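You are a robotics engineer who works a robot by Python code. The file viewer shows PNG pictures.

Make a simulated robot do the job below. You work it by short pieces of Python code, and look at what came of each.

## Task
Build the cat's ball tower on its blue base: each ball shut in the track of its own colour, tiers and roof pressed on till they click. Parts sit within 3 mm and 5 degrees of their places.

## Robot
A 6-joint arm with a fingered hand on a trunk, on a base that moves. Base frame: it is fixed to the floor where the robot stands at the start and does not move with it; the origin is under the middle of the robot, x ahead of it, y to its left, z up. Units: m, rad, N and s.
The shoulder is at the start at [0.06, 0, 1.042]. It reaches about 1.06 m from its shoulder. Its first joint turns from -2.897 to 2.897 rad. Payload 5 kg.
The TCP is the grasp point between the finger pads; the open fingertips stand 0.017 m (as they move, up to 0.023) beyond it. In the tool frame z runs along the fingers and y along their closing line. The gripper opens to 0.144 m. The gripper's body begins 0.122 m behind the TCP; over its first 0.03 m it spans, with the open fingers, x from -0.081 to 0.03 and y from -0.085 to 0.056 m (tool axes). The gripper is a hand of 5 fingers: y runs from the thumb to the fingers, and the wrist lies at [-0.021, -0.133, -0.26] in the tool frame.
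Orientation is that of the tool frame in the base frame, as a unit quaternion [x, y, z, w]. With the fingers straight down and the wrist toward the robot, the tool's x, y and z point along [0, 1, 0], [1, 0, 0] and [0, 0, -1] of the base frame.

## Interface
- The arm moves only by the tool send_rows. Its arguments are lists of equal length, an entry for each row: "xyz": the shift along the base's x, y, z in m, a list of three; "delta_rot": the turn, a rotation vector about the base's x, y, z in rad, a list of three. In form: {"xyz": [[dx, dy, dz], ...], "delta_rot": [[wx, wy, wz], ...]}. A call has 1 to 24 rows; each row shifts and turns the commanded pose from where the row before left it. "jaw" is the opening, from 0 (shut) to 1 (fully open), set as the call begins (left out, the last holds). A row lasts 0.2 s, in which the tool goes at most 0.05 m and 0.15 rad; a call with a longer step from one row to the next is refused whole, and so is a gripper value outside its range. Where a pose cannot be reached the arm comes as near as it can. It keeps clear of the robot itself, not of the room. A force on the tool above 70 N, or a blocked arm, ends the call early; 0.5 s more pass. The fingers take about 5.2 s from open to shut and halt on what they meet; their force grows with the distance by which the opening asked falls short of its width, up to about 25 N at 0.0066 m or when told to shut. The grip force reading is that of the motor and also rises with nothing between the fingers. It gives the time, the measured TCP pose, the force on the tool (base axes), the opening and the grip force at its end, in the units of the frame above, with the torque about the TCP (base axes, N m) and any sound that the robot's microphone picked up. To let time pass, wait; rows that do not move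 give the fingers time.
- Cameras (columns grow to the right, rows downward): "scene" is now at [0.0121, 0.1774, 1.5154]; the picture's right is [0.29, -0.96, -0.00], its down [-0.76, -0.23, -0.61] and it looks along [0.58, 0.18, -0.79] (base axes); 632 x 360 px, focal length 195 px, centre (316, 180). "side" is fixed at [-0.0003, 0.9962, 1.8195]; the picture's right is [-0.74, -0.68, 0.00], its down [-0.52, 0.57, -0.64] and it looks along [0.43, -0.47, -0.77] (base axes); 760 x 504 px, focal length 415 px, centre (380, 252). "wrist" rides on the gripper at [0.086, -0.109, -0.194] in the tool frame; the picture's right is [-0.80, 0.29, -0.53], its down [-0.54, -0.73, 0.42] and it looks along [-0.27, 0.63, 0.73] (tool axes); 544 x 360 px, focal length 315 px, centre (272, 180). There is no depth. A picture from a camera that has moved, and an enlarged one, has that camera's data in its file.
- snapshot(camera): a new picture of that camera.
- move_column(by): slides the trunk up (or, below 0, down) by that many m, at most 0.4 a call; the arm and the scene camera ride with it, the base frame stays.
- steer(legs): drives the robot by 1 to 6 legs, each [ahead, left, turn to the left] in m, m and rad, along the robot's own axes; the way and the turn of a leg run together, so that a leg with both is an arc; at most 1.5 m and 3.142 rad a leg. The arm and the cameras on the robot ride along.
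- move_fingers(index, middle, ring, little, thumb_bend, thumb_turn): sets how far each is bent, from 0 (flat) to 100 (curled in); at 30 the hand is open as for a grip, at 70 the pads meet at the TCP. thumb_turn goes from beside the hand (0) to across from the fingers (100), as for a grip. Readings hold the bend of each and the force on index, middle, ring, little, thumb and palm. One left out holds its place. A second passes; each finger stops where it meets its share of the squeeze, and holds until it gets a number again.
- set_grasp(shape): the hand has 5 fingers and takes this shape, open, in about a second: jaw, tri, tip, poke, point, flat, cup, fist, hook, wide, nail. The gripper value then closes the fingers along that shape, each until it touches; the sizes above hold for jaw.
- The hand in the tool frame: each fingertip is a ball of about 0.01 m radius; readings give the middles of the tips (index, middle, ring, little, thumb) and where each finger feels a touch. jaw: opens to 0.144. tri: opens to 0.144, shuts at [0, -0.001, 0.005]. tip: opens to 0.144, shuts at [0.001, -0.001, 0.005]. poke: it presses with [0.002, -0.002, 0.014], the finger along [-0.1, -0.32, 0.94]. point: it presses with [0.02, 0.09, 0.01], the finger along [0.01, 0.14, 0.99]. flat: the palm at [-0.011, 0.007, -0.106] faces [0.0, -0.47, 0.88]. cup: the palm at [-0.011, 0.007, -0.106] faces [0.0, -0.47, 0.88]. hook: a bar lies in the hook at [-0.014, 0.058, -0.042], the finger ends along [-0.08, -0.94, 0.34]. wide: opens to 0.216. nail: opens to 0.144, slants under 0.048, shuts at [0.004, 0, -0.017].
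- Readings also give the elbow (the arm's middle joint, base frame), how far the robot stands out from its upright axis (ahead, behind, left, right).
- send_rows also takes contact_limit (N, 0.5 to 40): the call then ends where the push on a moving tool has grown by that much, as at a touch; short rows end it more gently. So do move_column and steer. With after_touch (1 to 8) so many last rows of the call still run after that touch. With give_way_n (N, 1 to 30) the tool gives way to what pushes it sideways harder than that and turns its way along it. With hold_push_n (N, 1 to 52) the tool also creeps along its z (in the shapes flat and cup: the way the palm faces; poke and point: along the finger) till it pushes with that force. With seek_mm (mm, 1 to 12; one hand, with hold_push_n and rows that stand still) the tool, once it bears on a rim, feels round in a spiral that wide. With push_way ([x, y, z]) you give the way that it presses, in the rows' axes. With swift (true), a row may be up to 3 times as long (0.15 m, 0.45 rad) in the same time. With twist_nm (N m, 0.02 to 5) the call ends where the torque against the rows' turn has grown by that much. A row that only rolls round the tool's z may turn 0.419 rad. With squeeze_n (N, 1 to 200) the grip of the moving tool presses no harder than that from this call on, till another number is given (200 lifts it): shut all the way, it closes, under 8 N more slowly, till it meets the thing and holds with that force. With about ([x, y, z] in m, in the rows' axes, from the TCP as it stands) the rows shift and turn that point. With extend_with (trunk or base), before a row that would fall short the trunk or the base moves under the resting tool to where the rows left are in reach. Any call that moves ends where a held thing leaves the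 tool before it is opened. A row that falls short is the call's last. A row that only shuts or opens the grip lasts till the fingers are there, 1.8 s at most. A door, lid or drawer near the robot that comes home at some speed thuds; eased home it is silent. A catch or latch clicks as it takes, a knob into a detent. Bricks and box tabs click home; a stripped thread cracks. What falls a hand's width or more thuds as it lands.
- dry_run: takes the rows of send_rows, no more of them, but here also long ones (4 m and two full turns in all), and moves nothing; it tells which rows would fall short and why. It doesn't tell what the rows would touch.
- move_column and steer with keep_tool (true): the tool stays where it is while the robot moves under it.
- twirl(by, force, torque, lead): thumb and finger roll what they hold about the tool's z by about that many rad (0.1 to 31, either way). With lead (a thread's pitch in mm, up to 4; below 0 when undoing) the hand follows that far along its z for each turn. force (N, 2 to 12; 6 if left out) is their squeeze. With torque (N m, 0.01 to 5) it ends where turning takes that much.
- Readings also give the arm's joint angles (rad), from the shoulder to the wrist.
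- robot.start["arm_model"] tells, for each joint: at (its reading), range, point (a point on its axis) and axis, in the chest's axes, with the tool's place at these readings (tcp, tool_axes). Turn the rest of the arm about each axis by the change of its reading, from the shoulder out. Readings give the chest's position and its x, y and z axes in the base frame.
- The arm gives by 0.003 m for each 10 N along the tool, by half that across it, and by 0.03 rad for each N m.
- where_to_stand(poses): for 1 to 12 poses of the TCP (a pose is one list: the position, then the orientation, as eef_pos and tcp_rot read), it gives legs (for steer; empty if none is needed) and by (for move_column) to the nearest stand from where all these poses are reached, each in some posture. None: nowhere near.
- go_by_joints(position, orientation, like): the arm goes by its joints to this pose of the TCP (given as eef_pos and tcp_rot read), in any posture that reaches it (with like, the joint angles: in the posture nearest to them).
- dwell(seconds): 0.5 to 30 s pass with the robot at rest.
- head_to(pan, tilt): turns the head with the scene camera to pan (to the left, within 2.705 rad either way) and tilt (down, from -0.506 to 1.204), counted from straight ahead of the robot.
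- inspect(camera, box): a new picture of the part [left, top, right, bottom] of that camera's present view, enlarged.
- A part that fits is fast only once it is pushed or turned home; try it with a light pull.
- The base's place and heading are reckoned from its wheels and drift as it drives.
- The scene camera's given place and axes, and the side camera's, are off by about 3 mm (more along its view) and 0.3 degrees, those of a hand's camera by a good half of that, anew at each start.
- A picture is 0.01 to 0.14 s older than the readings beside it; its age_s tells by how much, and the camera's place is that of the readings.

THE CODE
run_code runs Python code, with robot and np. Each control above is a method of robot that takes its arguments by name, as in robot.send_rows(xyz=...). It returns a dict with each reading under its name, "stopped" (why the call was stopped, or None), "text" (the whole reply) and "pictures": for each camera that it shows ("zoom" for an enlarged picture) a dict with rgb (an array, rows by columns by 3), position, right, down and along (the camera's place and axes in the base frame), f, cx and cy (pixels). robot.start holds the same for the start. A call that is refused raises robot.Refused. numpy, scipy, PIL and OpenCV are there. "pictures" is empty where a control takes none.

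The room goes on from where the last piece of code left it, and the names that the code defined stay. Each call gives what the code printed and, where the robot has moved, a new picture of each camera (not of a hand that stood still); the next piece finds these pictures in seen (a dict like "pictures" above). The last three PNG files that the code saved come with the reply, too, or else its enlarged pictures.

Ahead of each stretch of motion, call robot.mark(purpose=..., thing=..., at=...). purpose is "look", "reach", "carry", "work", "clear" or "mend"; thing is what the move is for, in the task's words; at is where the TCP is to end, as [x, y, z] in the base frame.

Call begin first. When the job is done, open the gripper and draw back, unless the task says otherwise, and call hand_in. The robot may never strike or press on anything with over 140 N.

Request:
begin()

```text
The code runs in /workdir/runs/start0.
clock: 0.0
eef_pos: [0.4688, -0.2224, 1.0804]
tcp_rot: [0.708, 0.707, 0.0, 0.0]
ft_force: [0.3, 0.1, 0.6]
moment: [-0.01, 0.0, -0.02]
gripper_width: 0.1438
finger_force: 0.1
shape: jaw
bend: [30.0, 30.0, 30.0, 30.0, 30.0, 97.0]
finger forces: [0.0, 0.1, 0.0, 0.0, 0.0, 0.0]
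fingertips: [[0.0087, 0.0811, 0.0046], [-0.0166, 0.0822, 0.0059], [-0.0389, 0.083, 0.0], [-0.0602, 0.0801, -0.0262], [-0.0003, -0.0832, 0.0017]]
joint angles: [0.728, -0.223, 0.0, 2.023, 0.25, 1.058, -1.251]
elbow: [0.0302, 0.0239, 1.3959]
trunk travel left (down, up): [-0.451, 0.139]
robot x, y, heading: [-0.0014, -0.0015, -0.006]
stands out: [0.576, 0.319, 0.319, 0.319]
chest position: [0.0003, -0.0, 1.0427]
chest axes: [[1.0, 0.0, -0.0003], [0.0, 1.0, 0.0001], [0.0003, -0.0001, 1.0]]
head pan, tilt: [0.293, 0.913]
at 0 s; pictures: scene, wrist, side
```

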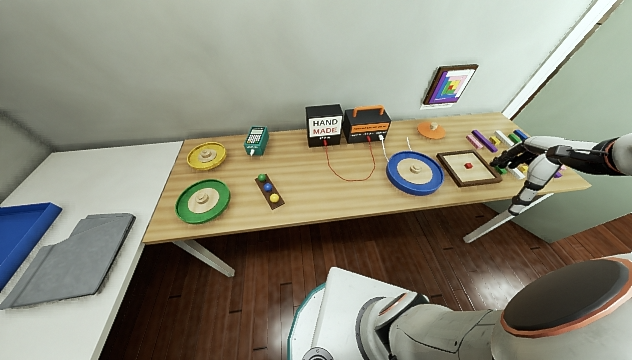

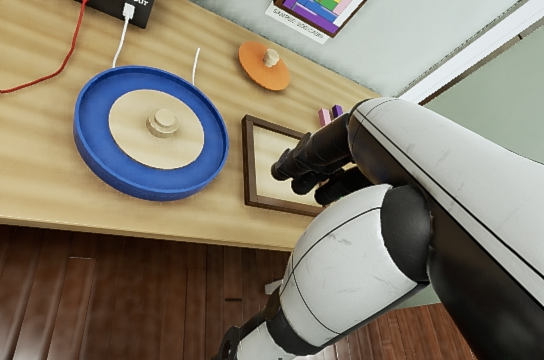

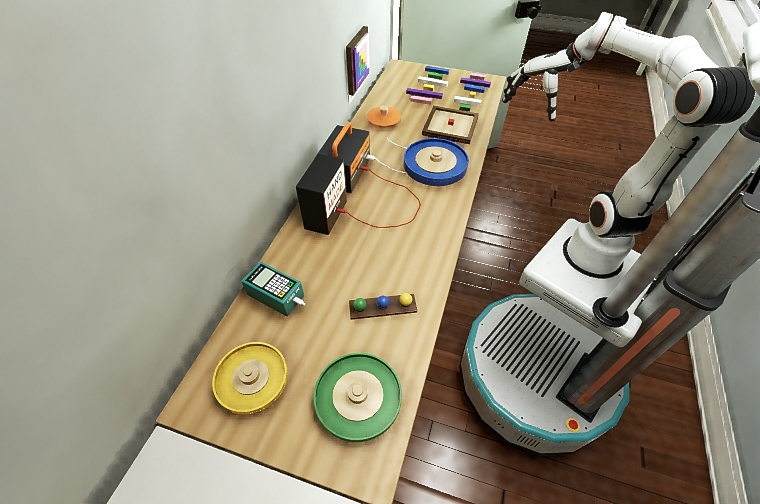

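```python
print(robot.start.keys())
print(robot.start['arm_model'])
for k,p in robot.start['pictures'].items():
    print(k,{a:b for a,b in p.items() if a!='rgb'})
from PIL import Image
def save(p,n): Image.fromarray(np.asarray(p['rgb']).astype(np.uint8)).save(n)
Z={}
def insp(name,cam,box):
    r=robot.inspect(camera=cam,box=box)
    p=r['pictures']['zoom']; Z[name]=p; save(p,name+'.png'); print(name,p['rgb'].shape,{a:b for a,b in p.items() if a!='rgb'}); return p
insp('s_tiers','side',[200,325,410,450])
insp('s_base','side',[355,95,485,195])
insp('s_balls','side',[340,275,430,335])
```

```text
dict_keys(['stopped', 'text', 'clock', 'eef_pos', 'tcp_rot', 'ft_force', 'moment', 'gripper_width', 'finger_force', 'shape', 'bend', 'finger forces', 'fingertips', 'joint angles', 'elbow', 'trunk travel left (down, up)', 'robot x, y, heading', 'stands out', 'chest position', 'chest axes', 'head pan, tilt', 'pictures', 'arm_model'])
{'at': [0.72728, -0.22427, 0.0, 2.02301, 0.24906, 1.05697, -1.25158], 'range': [[-2.86234, 2.86234], [-1.46608, 2.05949], [0.0, 0.0], [0.03491, 2.56563], [-2.86234, 2.86234], [-2.86234, 2.86234], [-3.00197, 3.00197]], 'point': [[0.0597, 0.0001, -0.1714], [0.0597, 0.0001, 0.0003], [0.042, 0.0158, 0.1037], [0.0293, 0.027, 0.3538], [0.1315, -0.0639, 0.3623], [0.3345, -0.2446, 0.2993], [0.3766, -0.2446, 0.2434]], 'axis': [[0.0003, -0.0001, -1.0], [0.6648, 0.747, 0.0002], [0.0, 0.0, 0.0], [0.6648, 0.747, 0.0002], [0.7277, -0.6476, -0.2258], [0.9579, 0.2709, 0.0951], [0.6017, -0.0008, -0.7987]], 'slides': [False, False, False, False, False, False, False], 'tcp': [0.4678, -0.2235, 0.0391], 'tool_axes': [[0.0009, 1.0, -0.0003], [1.0, -0.0009, -0.0002], [-0.0002, -0.0003, -1.0]]}
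scene {'position': array([0.0121, 0.1774, 1.5154]), 'right': array([ 2.898e-01, -9.571e-01, -2.000e-04]), 'down': array([-0.7577, -0.2293, -0.611 ]), 'along': array([ 0.5848,  0.1772, -0.7916]), 'f': 194.7, 'cx': 316.0, 'cy': 180.0, 'age_s': 0.028}
wrist {'position': array([ 0.3586, -0.138 ,  1.2744]), 'right': array([ 0.2835, -0.7975,  0.5324]), 'down': array([-0.7282, -0.5403, -0.4217]), 'along': array([ 0.624 , -0.2681, -0.734 ]), 'f': 315.0, 'cx': 272.0, 'cy': 180.0, 'age_s': 0.047}
side {'position': array([-3.0000e-04,  9.9620e-01,  1.8195e+00]), 'right': array([-0.7357, -0.6773,  0.    ]), 'down': array([-0.522 ,  0.567 , -0.6372]), 'along': array([ 0.4316, -0.4688, -0.7707]), 'f': 414.6, 'cx': 380.0, 'cy': 252.0, 'age_s': 0.112}
s_tiers (504, 760, 3) {'position': array([-3.0000e-04,  9.9620e-01,  1.8195e+00]), 'right': array([-0.7357, -0.6773,  0.    ]), 'down': array([-0.522 ,  0.567 , -0.6372]), 'along': array([ 0.4316, -0.4688, -0.7707]), 'f': 1500.4, 'cx': 651.4, 'cy': -238.4, 'age_s': 0.112}
s_base (504, 760, 3) {'position': array([-3.0000e-04,  9.9620e-01,  1.8195e+00]), 'right': array([-0.7357, -0.6773,  0.    ]), 'down': array([-0.522 ,  0.567 , -0.6372]), 'along': array([ 0.4316, -0.4688, -0.7707]), 'f': 2089.6, 'cx': 178.4, 'cy': 791.3, 'age_s': 0.112}
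s_balls (504, 760, 3) {'position': array([-3.0000e-04,  9.9620e-01,  1.8195e+00]), 'right': array([-0.7357, -0.6773,  0.    ]), 'down': array([-0.522 ,  0.567 , -0.6372]), 'along': array([ 0.4316, -0.4688, -0.7707]), 'f': 3482.6, 'cx': 338.0, 'cy': -193.2, 'age_s': 0.112}
at 0 s; pictures: s_tiers.png, s_base.png, s_balls.png
```

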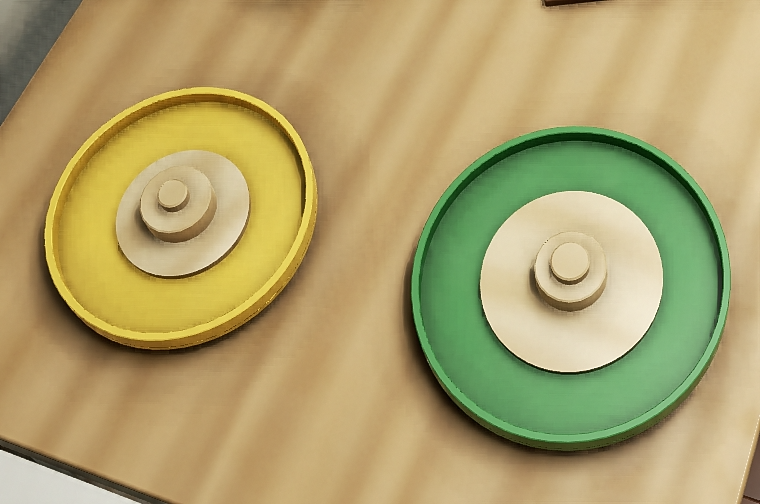

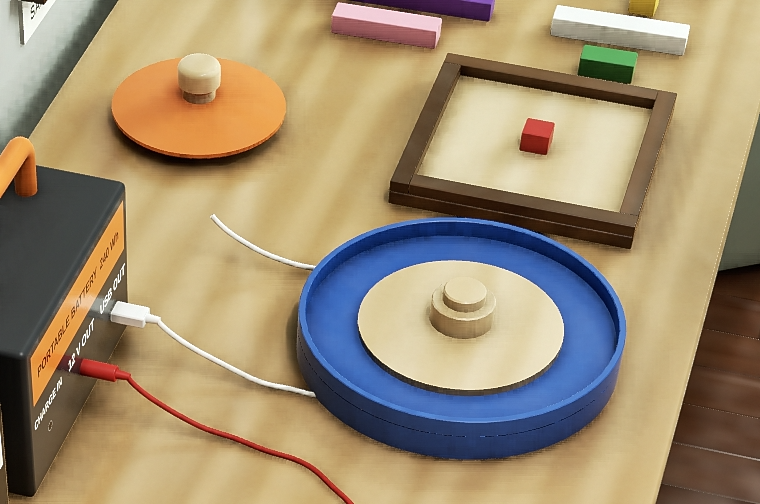

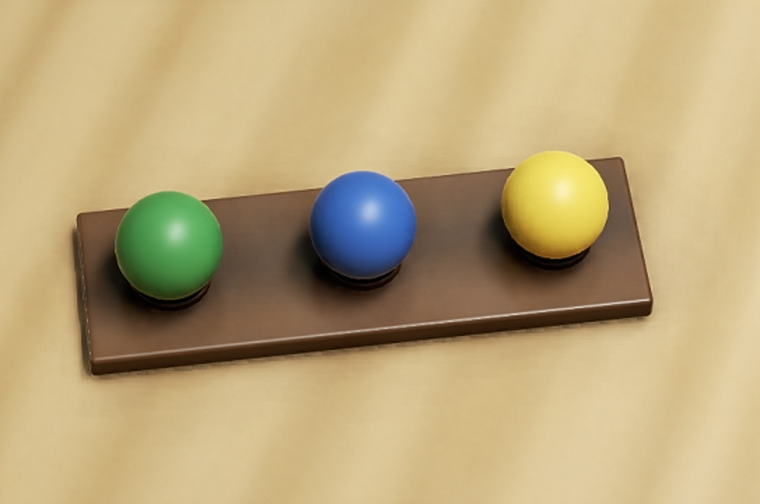

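```python
insp('c_tiers','scene',[140,135,300,228])
insp('c_base','scene',[365,112,510,200])
insp('w_base','wrist',[60,30,310,210])
```

```text
c_tiers (360, 632, 3) {'position': array([0.0121, 0.1774, 1.5154]), 'right': array([ 2.898e-01, -9.571e-01, -2.000e-04]), 'down': array([-0.7577, -0.2293, -0.611 ]), 'along': array([ 0.5848,  0.1772, -0.7916]), 'f': 753.7, 'cx': 687.6, 'cy': 174.2, 'age_s': 0.028}
c_base (360, 632, 3) {'position': array([0.0121, 0.1774, 1.5154]), 'right': array([ 2.898e-01, -9.571e-01, -2.000e-04]), 'down': array([-0.7577, -0.2293, -0.611 ]), 'along': array([ 0.5848,  0.1772, -0.7916]), 'f': 796.6, 'cx': -181.0, 'cy': 278.2, 'age_s': 0.028}
w_base (360, 544, 3) {'position': array([ 0.3586, -0.138 ,  1.2744]), 'right': array([ 0.2835, -0.7975,  0.5324]), 'down': array([-0.7282, -0.5403, -0.4217]), 'along': array([ 0.624 , -0.2681, -0.734 ]), 'f': 629.9, 'cx': 446.0, 'cy': 300.0, 'age_s': 0.047}
at 0 s; pictures: c_tiers.png, c_base.png, w_base.png
```

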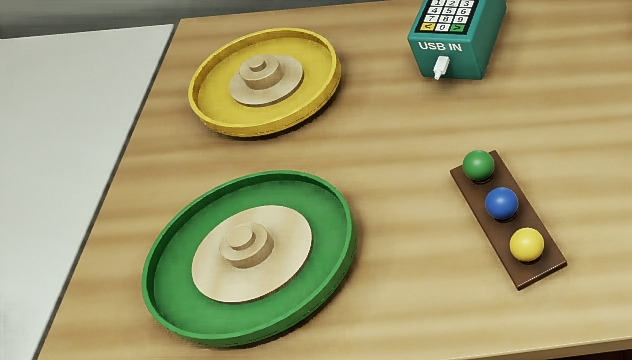

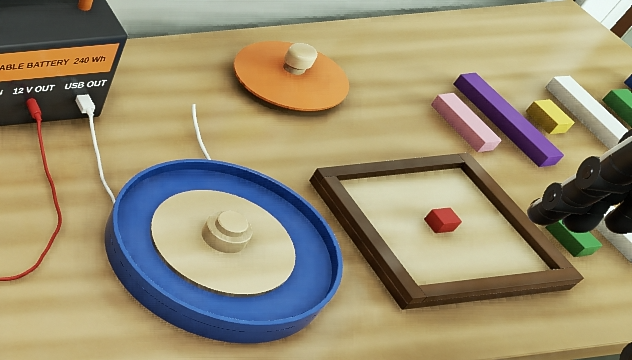

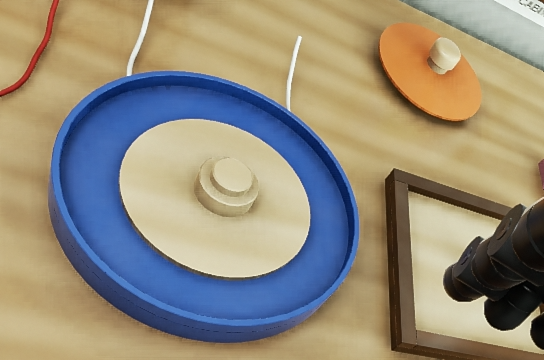

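```python
insp('s_green','side',[300,345,420,445])
insp('s_yellow','side',[195,335,305,420])
insp('s_roof','side',[355,96,415,136])
```

```text
s_green (504, 760, 3) {'position': array([-3.0000e-04,  9.9620e-01,  1.8195e+00]), 'right': array([-0.7357, -0.6773,  0.    ]), 'down': array([-0.522 ,  0.567 , -0.6372]), 'along': array([ 0.4316, -0.4688, -0.7707]), 'f': 2089.6, 'cx': 480.8, 'cy': -468.7, 'age_s': 0.112}
s_yellow (504, 760, 3) {'position': array([-3.0000e-04,  9.9620e-01,  1.8195e+00]), 'right': array([-0.7357, -0.6773,  0.    ]), 'down': array([-0.522 ,  0.567 , -0.6372]), 'along': array([ 0.4316, -0.4688, -0.7707]), 'f': 2458.3, 'cx': 1150.8, 'cy': -492.1, 'age_s': 0.112}
s_roof (504, 760, 3) {'position': array([-3.0000e-04,  9.9620e-01,  1.8195e+00]), 'right': array([-0.7357, -0.6773,  0.    ]), 'down': array([-0.522 ,  0.567 , -0.6372]), 'along': array([ 0.4316, -0.4688, -0.7707]), 'f': 5223.9, 'cx': 317.0, 'cy': 1965.6, 'age_s': 0.112}
at 0 s; pictures: s_green.png, s_yellow.png, s_roof.png
```

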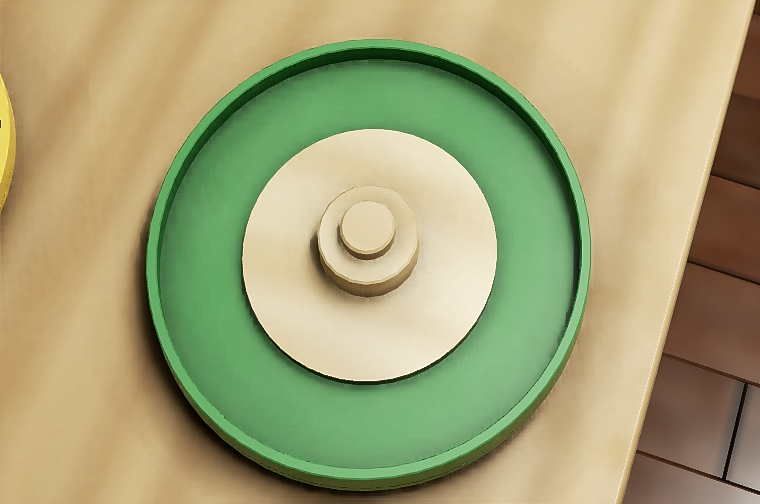

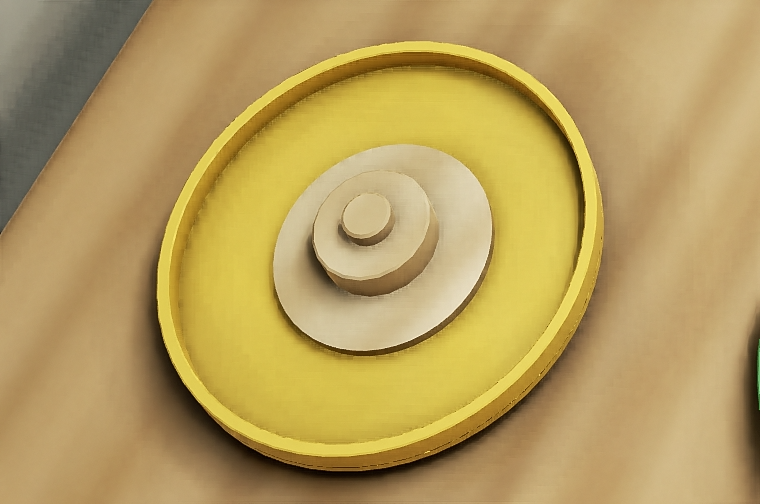

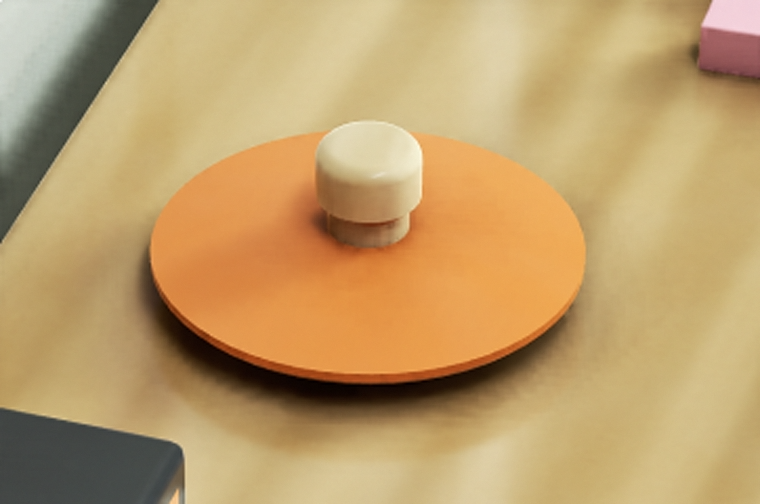

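```python
insp('s_blue','side',[393,132,480,190])
insp('w_roof','wrist',[220,35,310,95])
insp('w_hub','wrist',[118,93,208,153])
```

```text
s_blue (504, 760, 3) {'position': array([-3.0000e-04,  9.9620e-01,  1.8195e+00]), 'right': array([-0.7357, -0.6773,  0.    ]), 'down': array([-0.522 ,  0.567 , -0.6372]), 'along': array([ 0.4316, -0.4688, -0.7707]), 'f': 3602.7, 'cx': -111.0, 'cy': 1042.8, 'age_s': 0.112}
w_roof (360, 544, 3) {'position': array([ 0.3586, -0.138 ,  1.2744]), 'right': array([ 0.2835, -0.7975,  0.5324]), 'down': array([-0.7282, -0.5403, -0.4217]), 'along': array([ 0.624 , -0.2681, -0.734 ]), 'f': 1889.7, 'cx': 314.0, 'cy': 870.0, 'age_s': 0.047}
w_hub (360, 544, 3) {'position': array([ 0.3586, -0.138 ,  1.2744]), 'right': array([ 0.2835, -0.7975,  0.5324]), 'down': array([-0.7282, -0.5403, -0.4217]), 'along': array([ 0.624 , -0.2681, -0.734 ]), 'f': 1889.7, 'cx': 926.0, 'cy': 522.0, 'age_s': 0.047}
at 0 s; pictures: s_blue.png, w_roof.png, w_hub.png
```

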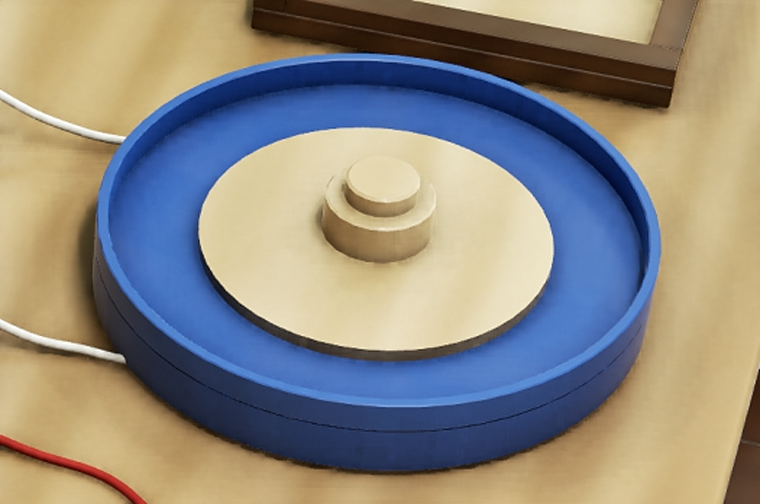

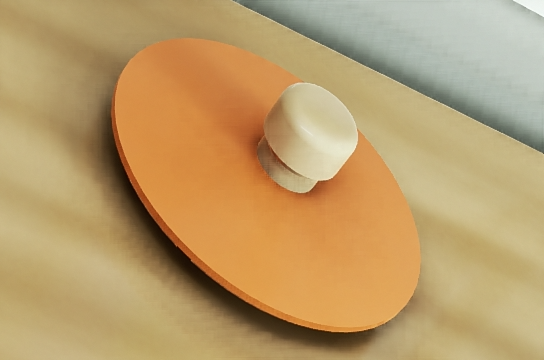

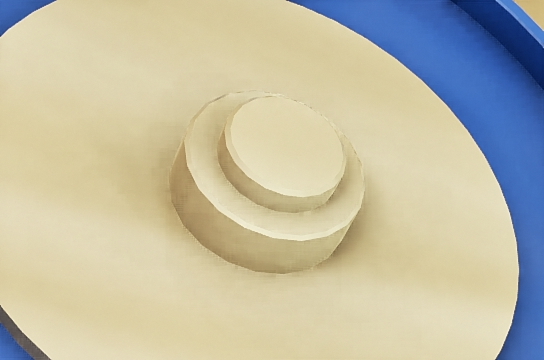

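```python
insp('c_green','scene',[160,176,246,226])
insp('c_yellow','scene',[175,138,240,175])
insp('c_roof','scene',[406,116,456,144])
```

```text
c_green (360, 632, 3) {'position': array([0.0121, 0.1774, 1.5154]), 'right': array([ 2.898e-01, -9.571e-01, -2.000e-04]), 'down': array([-0.7577, -0.2293, -0.611 ]), 'along': array([ 0.5848,  0.1772, -0.7916]), 'f': 1402.0, 'cx': 1129.6, 'cy': 28.8, 'age_s': 0.028}
c_yellow (360, 632, 3) {'position': array([0.0121, 0.1774, 1.5154]), 'right': array([ 2.898e-01, -9.571e-01, -2.000e-04]), 'down': array([-0.7577, -0.2293, -0.611 ]), 'along': array([ 0.5848,  0.1772, -0.7916]), 'f': 1893.3, 'cx': 1371.0, 'cy': 408.5, 'age_s': 0.028}
c_roof (360, 632, 3) {'position': array([0.0121, 0.1774, 1.5154]), 'right': array([ 2.898e-01, -9.571e-01, -2.000e-04]), 'down': array([-0.7577, -0.2293, -0.611 ]), 'along': array([ 0.5848,  0.1772, -0.7916]), 'f': 2461.2, 'cx': -1137.6, 'cy': 812.0, 'age_s': 0.028}
at 0 s; pictures: c_green.png, c_yellow.png, c_roof.png
```

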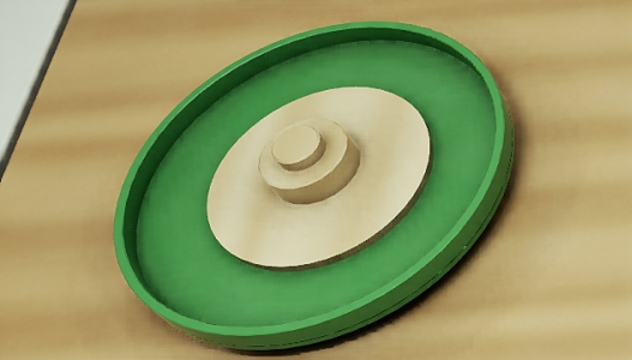

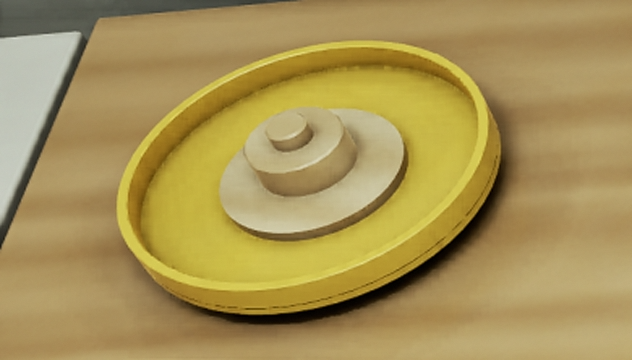

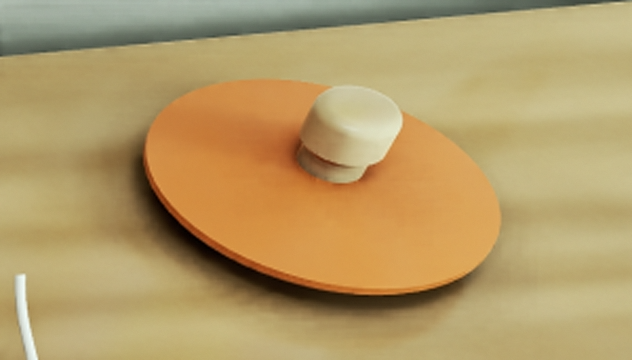

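```python
import cv2
from scipy.optimize import least_squares
from scipy.spatial.transform import Rotation as Rot
from scipy.ndimage import map_coordinates, gaussian_filter
np.set_printoptions(precision=4,suppress=True,linewidth=160)
def ray(p,u,v):
    d=np.array(p['along'])+np.array(p['right'])*(u-p['cx'])/p['f']+np.array(p['down'])*(v-p['cy'])/p['f']
    return np.array(p['position'],float),d/np.linalg.norm(d)
def proj(p,X):
    X=np.asarray(X,float)-np.array(p['position'])
    z=X@np.array(p['along'])
    return np.stack([p['cx']+p['f']*(X@np.array(p['right']))/z,p['cy']+p['f']*(X@np.array(p['down']))/z],-1)
def tri(obs):
    A=np.zeros((3,3));b=np.zeros(3);R=[]
    for p,u,v in obs:
        if isinstance(p,str):p=Z[p]
        o,d=ray(p,u,v);M=np.eye(3)-np.outer(d,d);A+=M;b+=M@o;R.append((o,M))
    X=np.linalg.solve(A,b)
    return X,[round(float(np.linalg.norm(M@(X-o))),4) for o,M in R]
def onz(p,u,v,z):
    if isinstance(p,str):p=Z[p]
    o,d=ray(p,u,v);return o+d*(z-o[2])/d[2]
print('blue peg',tri([('s_blue',383.5,178),('w_hub',286,145),('c_base',232,222)]))
print('blue peg sw',tri([('s_blue',383.5,178),('w_hub',286,145)]))
print('blue peg sc',tri([('s_blue',383.5,178),('c_base',232,222)]))
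print('green peg',tri([('s_green',367,227),('c_green',296,145)]))
print('yellow peg',tri([('s_yellow',366,215),('c_yellow',286.5,126)]))
print('roof knob',tri([('s_roof',369,148),('c_roof',355,110),('w_roof',318,116)]))
print('ball g',tri([('s_balls',169,245),('c_tiers',478,165.5)]))
print('ball b',tri([('s_balls',363,224),('c_tiers',501.5,203)]))
print('ball y',tri([('s_balls',554.5,204),('c_tiers',526.5,244)]))
print('rack corner',tri([('s_balls',651,299),('c_tiers',518,287)]),tri([('s_balls',622,157),('c_tiers',567,262)]))
print('table corner',tri([(robot.start['pictures']['side'],156,425),('c_yellow',99,18)]))
```

```text
blue peg (array([ 0.7008, -0.0846,  0.861 ]), [0.0052, 0.0056, 0.0026])
blue peg sw (array([ 0.7009, -0.0831,  0.8606]), [0.0052, 0.0052])
blue peg sc (array([ 0.7087, -0.0902,  0.8562]), [0.0016, 0.0016])
green peg (array([0.2924, 0.7558, 0.8461]), [0.0022, 0.0022])
yellow peg (array([0.5242, 0.9053, 0.8452]), [0.0025, 0.0025])
roof knob (array([ 1.058 , -0.1822,  0.8522]), [0.0063, 0.0029, 0.0085])
ball g (array([0.4668, 0.5706, 0.8242]), [0.0024, 0.0024])
ball b (array([0.4247, 0.5205, 0.8249]), [0.002, 0.002])
ball y (array([0.3825, 0.4708, 0.8253]), [0.0018, 0.0018])
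rack corner (array([0.3418, 0.4663, 0.8036]), [0.0021, 0.0021]) (array([0.3862, 0.4282, 0.8029]), [0.002, 0.002])
table corner (array([0.611 , 1.1296, 0.7847]), [0.0009, 0.0009])
at 0 s; pictures: none, as the robot has not moved
```

```python
S0=robot.start['pictures']
for uv in [(392,500),(440,322),(487,148),(505,78)]: print('side edge',onz(S0['side'],*uv,0.79))
for uv in [(144,241),(350,216),(591,186)]: print('scene edge',onz(S0['scene'],*uv,0.79))
for uv in [(232,275),(466,241)]: print('leg foot',onz(S0['scene'],*uv,0.0))
def circ(c,r,z,th): return np.stack([c[0]+r*np.cos(th),c[1]+r*np.sin(th),np.full_like(th,z)],-1)
_cache={}
def sm(p):
    k=id(p['rgb'])
    if k not in _cache: _cache[k]=(p['rgb'],gaussian_filter(np.asarray(p['rgb']).astype(float),(0.8,0.8,0)))
    return _cache[k][1]
def edges(p,P,P2,w=4,thr=4):
    # P: model points, P2: neighbours along the curve. pixel coords: centre of pixel i is i+0.5
    im=sm(p);a=proj(p,P);b=proj(p,P2);t=b-a;t/=np.linalg.norm(t,axis=1)[:,None];n=np.stack([t[:,1],-t[:,0]],1)
    s=np.arange(-w,w+.01,.25);q=a[:,None]+n[:,None]*s[None,:,None]
    v=np.stack([map_coordinates(im[...,c],[q[...,1]-.5,q[...,0]-.5],order=3,mode='nearest') for c in range(3)],-1)
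    g=np.linalg.norm(np.gradient(v,.25,axis=1),axis=-1);i=g.argmax(1);m=g.max(1)
    H,W=im.shape[:2]
    ok=(m>thr)&(i>0)&(i<len(s)-1)&(a[:,0]>3)&(a[:,0]<W-3)&(a[:,1]>3)&(a[:,1]<H-3)
    return q[np.arange(len(a)),i],n,ok
def arcs(p,c,kind,N=80):
    a0=np.arctan2(p['position'][1]-c[1],p['position'][0]-c[0])
    if kind=='all': return np.linspace(0,2*np.pi,N,endpoint=False)
    if kind=='near': return a0+np.linspace(-1.2,1.2,N//2)
    if kind=='far': return a0+np.pi+np.linspace(-1.3,1.3,N//2)
def overlay(p,curves,name,scale=1.5,pts=None):
    im=cv2.resize(np.asarray(p['rgb']).astype(np.uint8),None,fx=scale,fy=scale,interpolation=cv2.INTER_CUBIC)
    for P in curves:
        for u,v in proj(p,P):
            if abs(u)<5000 and abs(v)<5000: cv2.circle(im,(int(round((u*scale-.5)*16)),int(round((v*scale-.5)*16))),14,(255,0,0),-1,cv2.LINE_AA,4)
    Image.fromarray(im).save(name)
def hr(pn,c,uv_near,uv_side):
    # radius and height of a circle about axis c through two picture points
    p=Z[pn]
    f=lambda z:np.linalg.norm(onz(p,*uv_near,z[0])[:2]-c)-np.linalg.norm(onz(p,*uv_side,z[0])[:2]-c)
    z=least_squares(f,[0.83]).x[0];return round(np.linalg.norm(onz(p,*uv_near,z)[:2]-c),4),round(z,4)
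def zr(pn,c,uv,r):
    p=Z[pn]
    return round(least_squares(lambda z:np.linalg.norm(onz(p,*uv,z[0])[:2]-c)-r,[0.9]).x[0],4)
c=onz('s_blue',383.5,178,0.857)[:2];print(c)
print('rim',hr('s_blue',c,(383,407),(383,53)),'island',hr('s_blue',c,(383,351),(383,127)),'hub',hr('s_blue',c,(380,230),(323.5,194)),'peg',hr('s_blue',c,(383,202),(383,155)))
print('bottom',zr('s_blue',c,(383,471),.122),'seam',zr('s_blue',c,(383,431),.122),'isl bottom',zr('s_blue',c,(383,360),.077),'hub top',zr('s_blue',c,(380,230),.024),'hub bot',zr('s_blue',c,(380,262),.024),'peg bot',zr('s_blue',c,(381,216),.016))
c=onz('c_yellow',286.5,126,0.845)[:2];print(c)
print('rim',hr('c_yellow',c,(350,261),(280,49)),'island',hr('c_yellow',c,(330,227),(345,109)))
print('bottom',zr('c_yellow',c,(360,288),.09),'hub top',zr('c_yellow',c,(310,166),.024),'hub bot',zr('c_yellow',c,(320,191),.024),'peg bot',zr('c_yellow',c,(297,149),.009))
```

```text
side edge [0.0873 0.8628 0.79  ]
side edge [0.2775 0.444  0.79  ]
side edge [ 0.6278 -0.3282  0.79  ]
side edge [ 0.877  -0.8673  0.79  ]
scene edge [0.0796 0.8792 0.79  ]
scene edge [0.4093 0.1515 0.79  ]
scene edge [ 0.8807 -0.88    0.79  ]
leg foot [0.1374 0.8425 0.    ]
leg foot [ 0.8917 -0.7967  0.    ]
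[ 0.7101 -0.0911]
rim (np.float64(0.124), np.float64(0.8342)) island (np.float64(0.0786), np.float64(0.8265)) hub (np.float64(0.0252), np.float64(0.8486)) peg (np.float64(1.2988), np.float64(1.8195))
bottom 0.7976 seam 0.8196 isl bottom 0.8204 hub top 0.8477 hub bot 0.8307 peg bot 0.849
[0.5212 0.9046]
rim (np.float64(0.0888), np.float64(0.8258)) island (np.float64(0.0457), np.float64(0.8135))
bottom 0.8086 hub top 0.8358 hub bot 0.8192 peg bot 0.8366
at 0 s; pictures: none, as the robot has not moved
```

```python
# name:(r,dz below peg top,arc)
M={'blue':{'peg':[.016,0,'all'],'hub':[.0245,-.009,'near'],'hubb':[.0245,-.029,'near'],'isl':[.078,-.029,'all'],'rimo':[.124,-.021,'all'],'rimi':[.119,-.021,'all'],'bot':[.124,-.059,'near']},
'green':{'peg':[.0125,0,'all'],'hub':[.024,-.009,'near'],'hubb':[.024,-.029,'near'],'isl':[.061,-.029,'all'],'rimo':[.1065,-.021,'all'],'rimi':[.1015,-.021,'all'],'bot':[.1065,-.039,'near']},
'yellow':{'peg':[.0095,0,'all'],'hub':[.0235,-.009,'near'],'hubb':[.0235,-.029,'near'],'isl':[.0445,-.029,'all'],'rimo':[.0895,-.021,'all'],'rimi':[.0845,-.021,'all'],'bot':[.0895,-.039,'near']}}
def curves(m,c,p):
    return [circ(c,r,c[2]+dz,arcs(p,c,k)) for r,dz,k in m.values()]
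for nm,pn,uv,z in [('blue','s_blue',(383.5,178),.857),('green','s_green',(367,227),.846),('yellow','c_yellow',(286.5,126),.845)]:
    c=onz(pn,*uv,z); overlay(Z[pn],curves(M[nm],c,Z[pn]),'o_'+nm+'.png')
```

```text
at 0 s; pictures: o_blue.png, o_green.png, o_yellow.png
```

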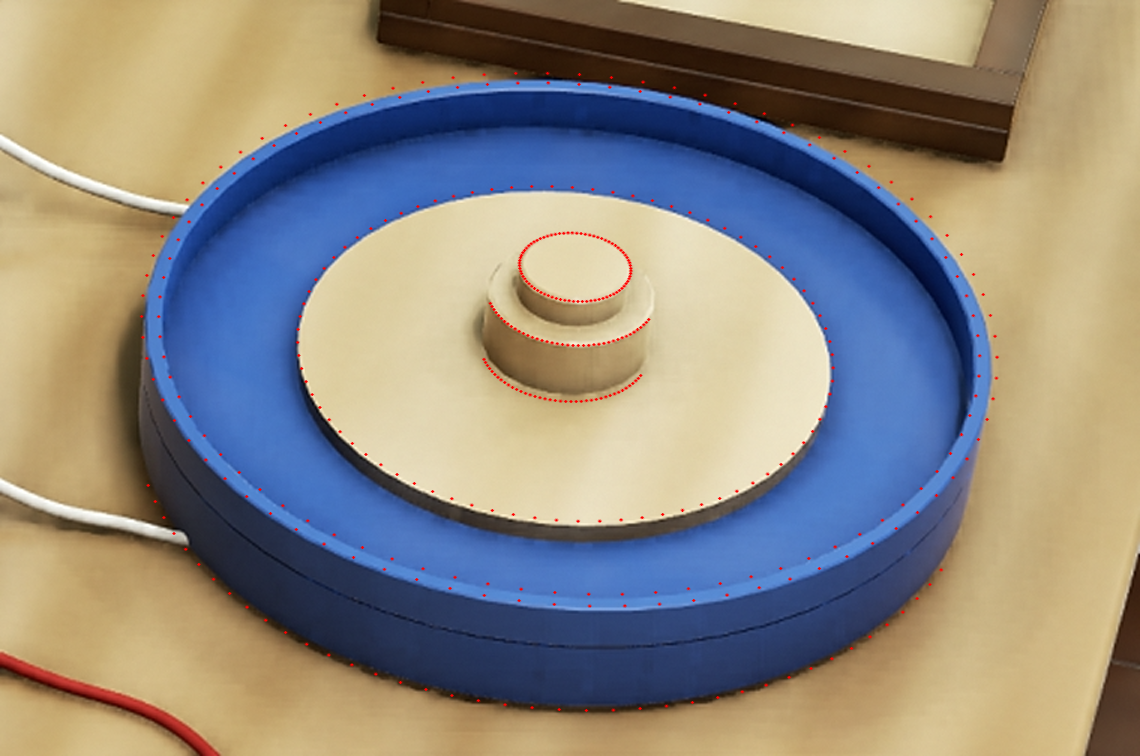

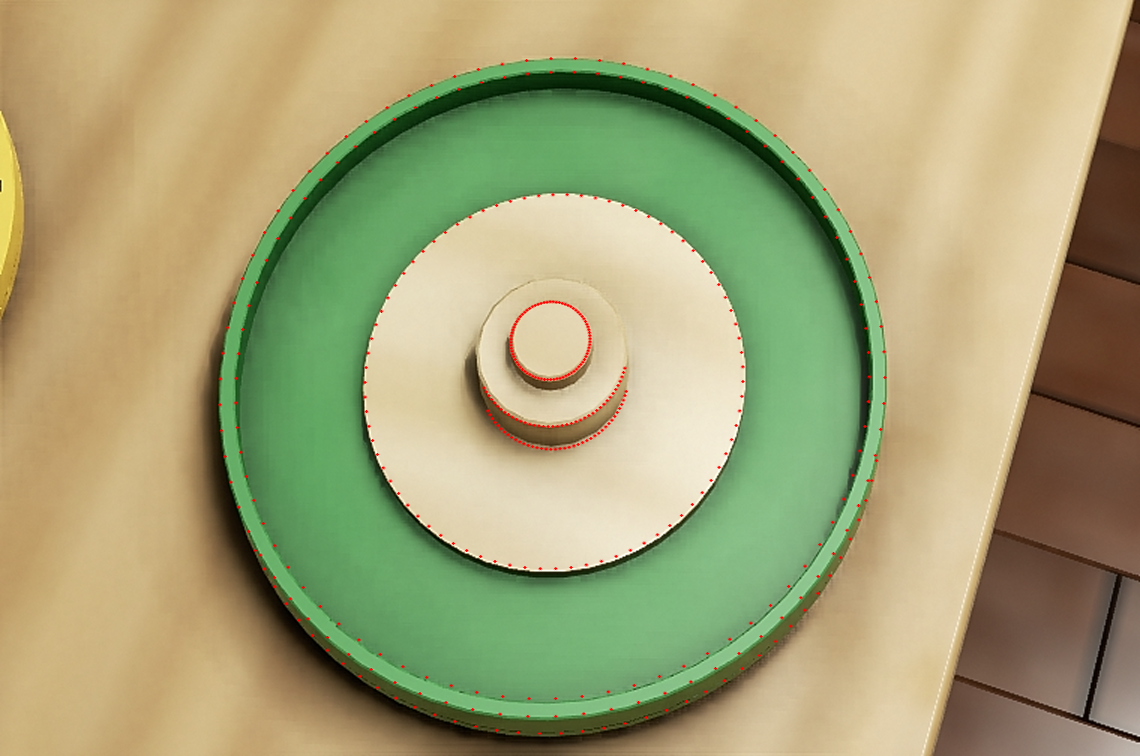

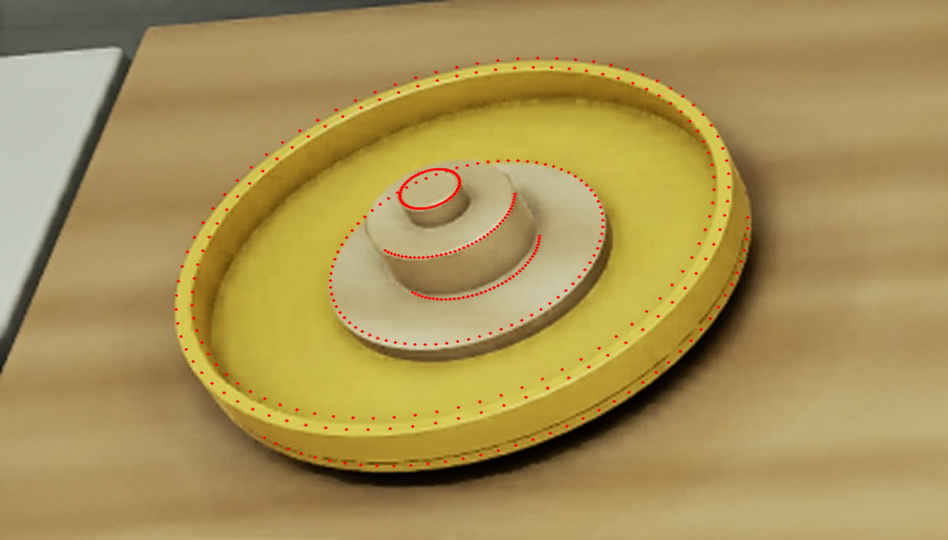

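```python
for m in M.values():
    m['hubb'][1]=-.026;m['isl'][1]=-.031;m['rimo'][1]=m['rimi'][1]=-.0235
M['green']['bot'][1]=M['yellow']['bot'][1]=-.043
def fitmodel(m,views,z,free=True,its=(4,3,2.5,2)):
    keys=list(m)
    x=np.concatenate([onz(pn,*uv,z)[:2] for pn,uv in views]+[[m[k][0],m[k][1]] for k in keys]);nv=len(views)
    def un(x):
        d={k:x[2*nv+2*i:2*nv+2*i+2].copy() for i,k in enumerate(keys)}
        d[keys[0]][1]=0
        if 'hubb' in d:d['hubb'][0]=d['hub'][0]
        if 'bot' in d:d['bot'][0]=d['rimo'][0]
        if 'rimi' in d:d['rimi'][1]=d['rimo'][1]
        return d
    for w in its:
        obs=[];d=un(x)
        for j,(pn,_) in enumerate(views):
            p=Z[pn];c=x[2*j:2*j+2]
            for k in keys:
                th=arcs(p,c,m[k][2]);q,n,ok=edges(p,circ(c,d[k][0],z+d[k][1],th),circ(c,d[k][0],z+d[k][1],th+.01),w)
                obs.append((j,p,k,th[ok],q[ok],n[ok]))
        def res(x):
            d=un(x);return np.concatenate([((proj(p,circ(x[2*j:2*j+2],d[k][0],z+d[k][1],th))-q)*n).sum(1) for j,p,k,th,q,n in obs])
        s=least_squares(res,x,loss='cauchy',f_scale=.5,x_scale=.001);x=s.x
    d=un(x)
    for k in keys:m[k][0],m[k][1]=d[k]
    print({k:d[k] for k in keys},'med',np.median(abs(s.fun)));print([(v[0],x[2*j:2*j+2]) for j,v in enumerate(views)])
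fitmodel(M['blue'],[('s_blue',(383.5,178)),('w_base',(232,174)),('w_hub',(286,145)),('c_base',(232,222))],.857)
fitmodel(M['green'],[('s_green',(367,227)),('c_green',(296,145))],.846)
fitmodel(M['yellow'],[('s_yellow',(366,215)),('c_yellow',(286.5,126))],.846)
c=onz('s_roof',369,148,0.845)[:2];print(c)
print('disc',hr('s_roof',c,(369,374),(151,250)),hr('s_roof',c,(369,374),(585,250)))
print('knob bot',zr('s_roof',c,(369,223),.018),'neck bot',zr('s_roof',c,(369,248),.014),'disc bot',zr('s_roof',c,(369,384),.074))
```

```text
{'peg': array([0.0159, 0.    ]), 'hub': array([ 0.0238, -0.0089]), 'hubb': array([ 0.0238, -0.026 ]), 'isl': array([ 0.0776, -0.0298]), 'rimo': array([ 0.1228, -0.0223]), 'rimi': array([ 0.1178, -0.0223]), 'bot': array([ 0.1228, -0.0599])} med 0.2833169543787758
[('s_blue', array([ 0.7094, -0.09  ])), ('w_base', array([ 0.6972, -0.0837])), ('w_hub', array([ 0.697, -0.083])), ('c_base', array([ 0.7062, -0.0902]))]
{'peg': array([0.0129, 0.    ]), 'hub': array([ 0.0239, -0.0088]), 'hubb': array([ 0.0239, -0.026 ]), 'isl': array([ 0.0616, -0.0297]), 'rimo': array([ 0.1068, -0.0217]), 'rimi': array([ 0.1021, -0.0217]), 'bot': array([ 0.1068, -0.0396])} med 0.26274255502986293
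[('s_green', array([0.2945, 0.7553])), ('c_green', array([0.2903, 0.7558]))]
{'peg': array([0.0098, 0.    ]), 'hub': array([ 0.0239, -0.0088]), 'hubb': array([ 0.0239, -0.0258]), 'isl': array([ 0.0455, -0.0295]), 'rimo': array([ 0.0909, -0.0217]), 'rimi': array([ 0.0858, -0.0217]), 'bot': array([ 0.0909, -0.0393])} med 0.2485616714020229
[('s_yellow', array([0.5261, 0.9051])), ('c_yellow', array([0.5197, 0.9035]))]
[ 1.0752 -0.1981]
disc (np.float64(0.075), np.float64(0.8065)) (np.float64(0.0749), np.float64(0.8065))
knob bot 0.8277 neck bot 0.8157 disc bot 0.802
at 0 s; pictures: none, as the robot has not moved
```

```python
def insp(name,cam,box):
    p=robot.inspect(camera=cam,box=[int(round(b)) for b in box])['pictures']['zoom'];p['cam']=cam;Z[name]=p;return p
for k,p in Z.items(): p['cam']={'s':'side','c':'scene','w':'wrist'}[k[0]]
insp('c_blue','scene',[370,146,462,200]);insp('c_balls','scene',[240,170,304,210])
for nm in M:
    for k in ('hubb','bot'): M[nm].pop(k,None)
M['roof']={'disc':[.075,0,'all']}
def fitpart(p,m,c0,its=(6,4,3,2,2),mask=None,tilt=False,keys=None,fixz=False):
    x=np.r_[c0,0,0].astype(float);keys=keys or list(m)
    def pts(x,k,th):
        P=circ([0,0],m[k][0],m[k][1],th)
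        if tilt:P=Rot.from_rotvec([x[3],x[4],0]).apply(P)
        return P+(np.r_[x[:2],c0[2]] if fixz else x[:3])
    for w in its:
        obs=[]
        for k in keys:
            th=arcs(p,x,m[k][2],160);q,n,ok=edges(p,pts(x,k,th),pts(x,k,th+.01),w)
            if mask is not None: ok&=mask(q)
            obs.append((k,th[ok],q[ok],n[ok]))
        s=least_squares(lambda x:np.concatenate([((proj(p,pts(x,k,th))-q)*n).sum(1) for k,th,q,n in obs]),x,loss='cauchy',f_scale=max(.5,w/4),x_scale=[.001]*3+[.01]*2);x=s.x
    cv=[pts(x,k,arcs(p,x,m[k][2])) for k in keys]
    return (x if tilt else x[:3]),(round(float(np.median(abs(s.fun))),2),len(s.fun)),cv
RB=.018
def sil(p,c,th,r=RB):
    v=c-p['position'];D=np.linalg.norm(v);v=v/D;a=np.cross(v,[0,0,1.]);a/=np.linalg.norm(a);b=np.cross(v,a)
    return c-v*r*r/D+r*np.sqrt(1-r*r/D/D)*(np.cos(th)[:,None]*a+np.sin(th)[:,None]*b)
def fitball(p,c0,its=(6,4,3,2)):
    x=np.array(c0,float);th=np.linspace(0,2*np.pi,72,endpoint=False)
    for w in its:
        q,n,ok=edges(p,sil(p,x,th),sil(p,x,th+.01),w)
        s=least_squares(lambda x:((proj(p,sil(p,x,th[ok]))-q[ok])*n[ok]).sum(1),x,loss='cauchy',f_scale=max(.5,w/4),x_scale=.001);x=s.x
    return x,(round(float(np.median(abs(s.fun))),2),len(s.fun)),[sil(p,x,th)]
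OBS=[]
def add(nm,pn,c0,stand=0,**kw):
    p=Z[pn]
    x,q,cv=fitball(p,c0) if nm.startswith('b_') else fitpart(p,M[nm.split('@')[0]],c0,**kw)
    OBS.append(dict(nm=nm,pn=pn,x=x,stand=stand));print(nm,pn,x,q);return cv
add('blue','s_blue',[.7094,-.09,.857]);add('blue','w_base',[.6972,-.0837,.857]);add('blue','c_blue',[.7062,-.0902,.857])
add('green','s_green',[.2945,.7553,.846]);add('green','c_green',[.2903,.7558,.846])
add('yellow','s_yellow',[.5261,.9051,.846]);add('yellow','c_yellow',[.5197,.9035,.846])
add('roof','s_roof',[1.0752,-.1981,.8065]);cv=add('roof','c_roof',onz('c_roof',323,180,.8065));overlay(Z['c_roof'],cv,'o1.png');cv=add('roof','w_roof',onz('w_roof',274,177,.8065));overlay(Z['w_roof'],cv,'o2.png')
cvs=[]
for nm,a,b in [('b_g',(169,245),(478,165.5)),('b_b',(363,224),(501.5,203)),('b_y',(554.5,204),(526.5,244))]:
    add(nm,'s_balls',onz('s_balls',*a,.825));cvs+=add(nm,'c_balls',onz('c_tiers',*b,.825))
overlay(Z['c_balls'],cvs,'o3.png')
print('trunk corner',tri([(S0['side'],522,274),(S0['scene'],332,269)]))
```

```text
blue s_blue [ 0.7087 -0.089   0.858 ] (0.25, 687)
blue w_base [ 0.7005 -0.0824  0.852 ] (0.25, 713)
blue c_blue [ 0.7054 -0.0898  0.8578] (0.26, 692)
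green s_green [0.2942 0.7555 0.8469] (0.26, 709)
green c_green [0.2914 0.7582 0.8426] (0.27, 688)
yellow s_yellow [0.5258 0.9051 0.8466] (0.25, 714)
yellow c_yellow [0.5238 0.9092 0.84  ] (0.5, 657)
roof s_roof [ 1.0715 -0.1939  0.8102] (0.24, 151)
roof c_roof [ 1.0665 -0.1898  0.8115] (0.5, 139)
roof w_roof [ 1.063  -0.1812  0.8032] (0.27, 148)
b_g s_balls [0.4667 0.5723 0.8297] (0.18, 67)
b_g c_balls [0.4622 0.5679 0.8274] (0.12, 69)
b_b s_balls [0.4247 0.5223 0.8293] (0.23, 72)
b_b c_balls [0.4186 0.5169 0.8307] (0.02, 72)
b_y s_balls [0.3814 0.4739 0.8322] (0.23, 72)
b_y c_balls [0.3772 0.4677 0.8302] (0.02, 72)
trunk corner (array([0.183 , 0.1732, 0.8312]), [0.0033, 0.0033])
at 0 s; pictures: o1.png, o2.png, o3.png
```

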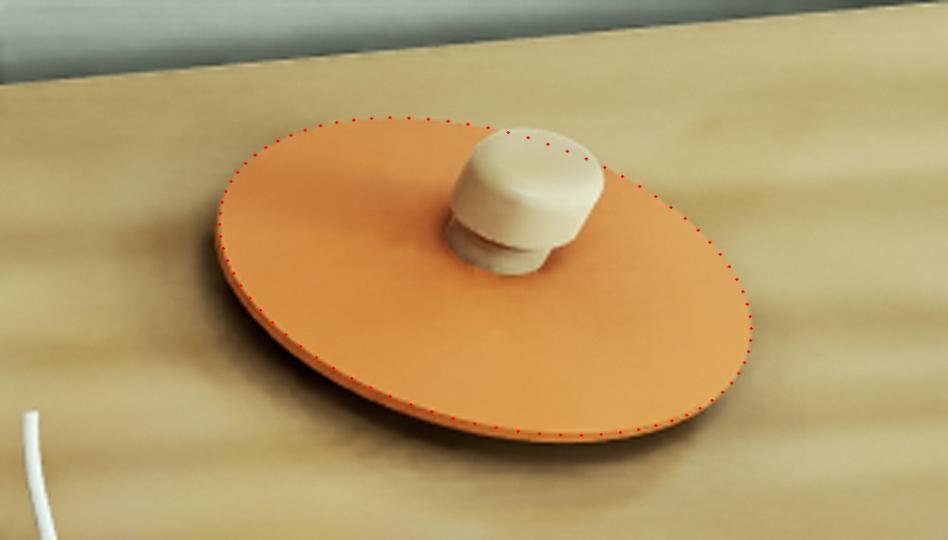

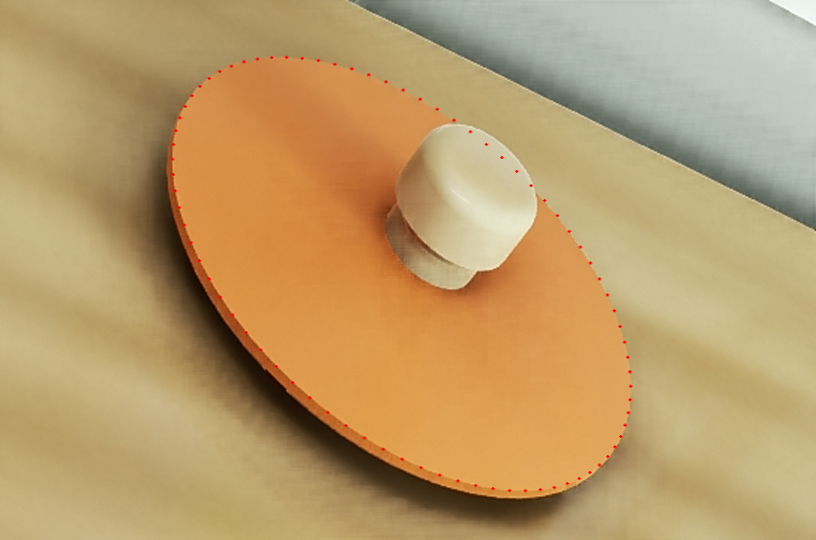

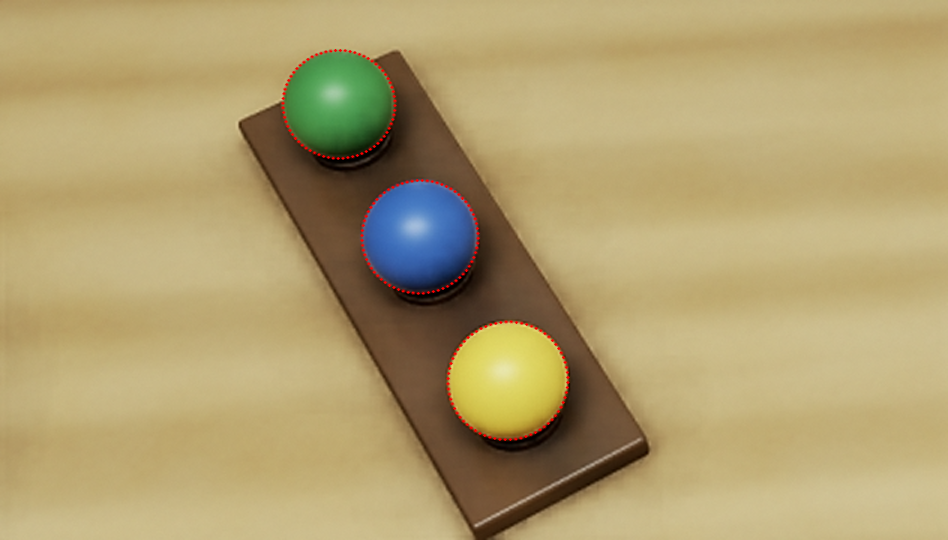

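```python
AM=robot.start['arm_model']
def Ryaw(a): return Rot.from_rotvec([0,0,a])*Rot.from_matrix(np.array([[0,1,0],[1,0,0],[0,0,-1.]]).T)
def fk(q):
    P=np.array(AM['tcp']);R=Rot.from_matrix(np.array(AM['tool_axes']).T)
    for i in range(6,-1,-1):
        if i==2:continue
        a=np.array(AM['axis'][i]);r=Rot.from_rotvec(a/np.linalg.norm(a)*(q[i]-AM['at'][i]));o=np.array(AM['point'][i]);P=o+r.apply(P-o);R=r*R
    return P,R
def ik(P,R,q0):
    f=lambda q:(lambda a:np.r_[a[0]-P,.3*(a[1]*R.inv()).as_rotvec()])(fk(q))
    s=least_squares(f,q0);return s.x,np.linalg.norm(s.fun)
nv=np.array([.91,.415]);ev=np.array([-.415,.91])
ch=np.r_[.10*nv+.19*ev,1.0427];print(ch)
q=np.array(AM['at'])
T=[('ball',[.422,.521,.83],-.3),('ballup',[.422,.521,.95],-.3),('bally',[.38,.47,.83],-.3),('tower',[.703,-.085,.88],-.45),('tower',[.703,-.085,.88],0),('towerup',[.703,-.085,1.02],-.45),('track',[.74,0,.85],-.3),('green',[.292,.756,.83],.6),('green',[.292,.756,.83],1.1),('yellow',[.524,.905,.83],.7),('yellow',[.524,.905,.83],1.0),('yellowup',[.524,.905,.93],1.0)]
for n,P,y in T:
    q,e=ik(np.array(P)-ch,Ryaw(y),q);print(n,y,q,round(e,4))
print(robot.where_to_stand(poses=[list(P)+list(Ryaw(y).as_quat()) for n,P,y in T])['text'])
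print(robot.where_to_stand(poses=[list(P)+list(Ryaw(y).as_quat()) for n,P,y in [T[0],T[3],T[10],T[11],('r',[1.067,-.187,.86],-.5)]])['text'])
```

```text
[0.0122 0.2144 1.0427]
ball -0.3 [-0.9837  0.1801  0.      2.2792  2.3743 -0.8809 -0.847 ] 0.0
ballup -0.3 [-0.9836 -0.0425  0.      2.1816  2.6655 -1.1249 -1.1021] 0.0
bally -0.3 [-1.0043  0.0263  0.      2.4738  2.3425 -0.868  -0.79  ] 0.0
tower -0.45 [ 0.4791  0.4957  0.      1.6645  3.2927 -0.3891 -3.1164] 0.0
tower 0 [ 0.5724  0.5633  0.      1.5576  3.9717 -0.6463 -4.0372] 0.0
towerup -0.45 [ 0.4791  0.36    0.      1.5017  3.3618 -0.7371 -2.9977] 0.0
track -0.3 [ 0.3506  0.5467  0.      1.6674  3.3329 -0.3284 -3.2036] 0.0
green 0.6 [-1.3048  0.3431  0.      2.0456  2.2034 -0.5321 -1.3827] 0.0
green 1.1 [-1.1624  0.3105  0.      2.0946  2.7828 -0.1142 -2.6773] 0.0
yellow 0.7 [-1.0167  0.9115  0.      1.0973  2.9313 -0.6285 -2.4021] 0.0
yellow 1.0 [-0.9585  0.9143  0.      1.0923  3.3402 -0.5679 -3.0769] 0.0
yellowup 1.0 [-0.9584  0.8212  0.      1.0036  3.3852 -0.7809 -3.0034] 0.0
legs: [[0.225, 0.3, 0.0]]
by: -0.2
legs: [[0.3, 0.225, 0.0]]
by: 0.1
at 0 s; pictures: scene, wrist, side
```

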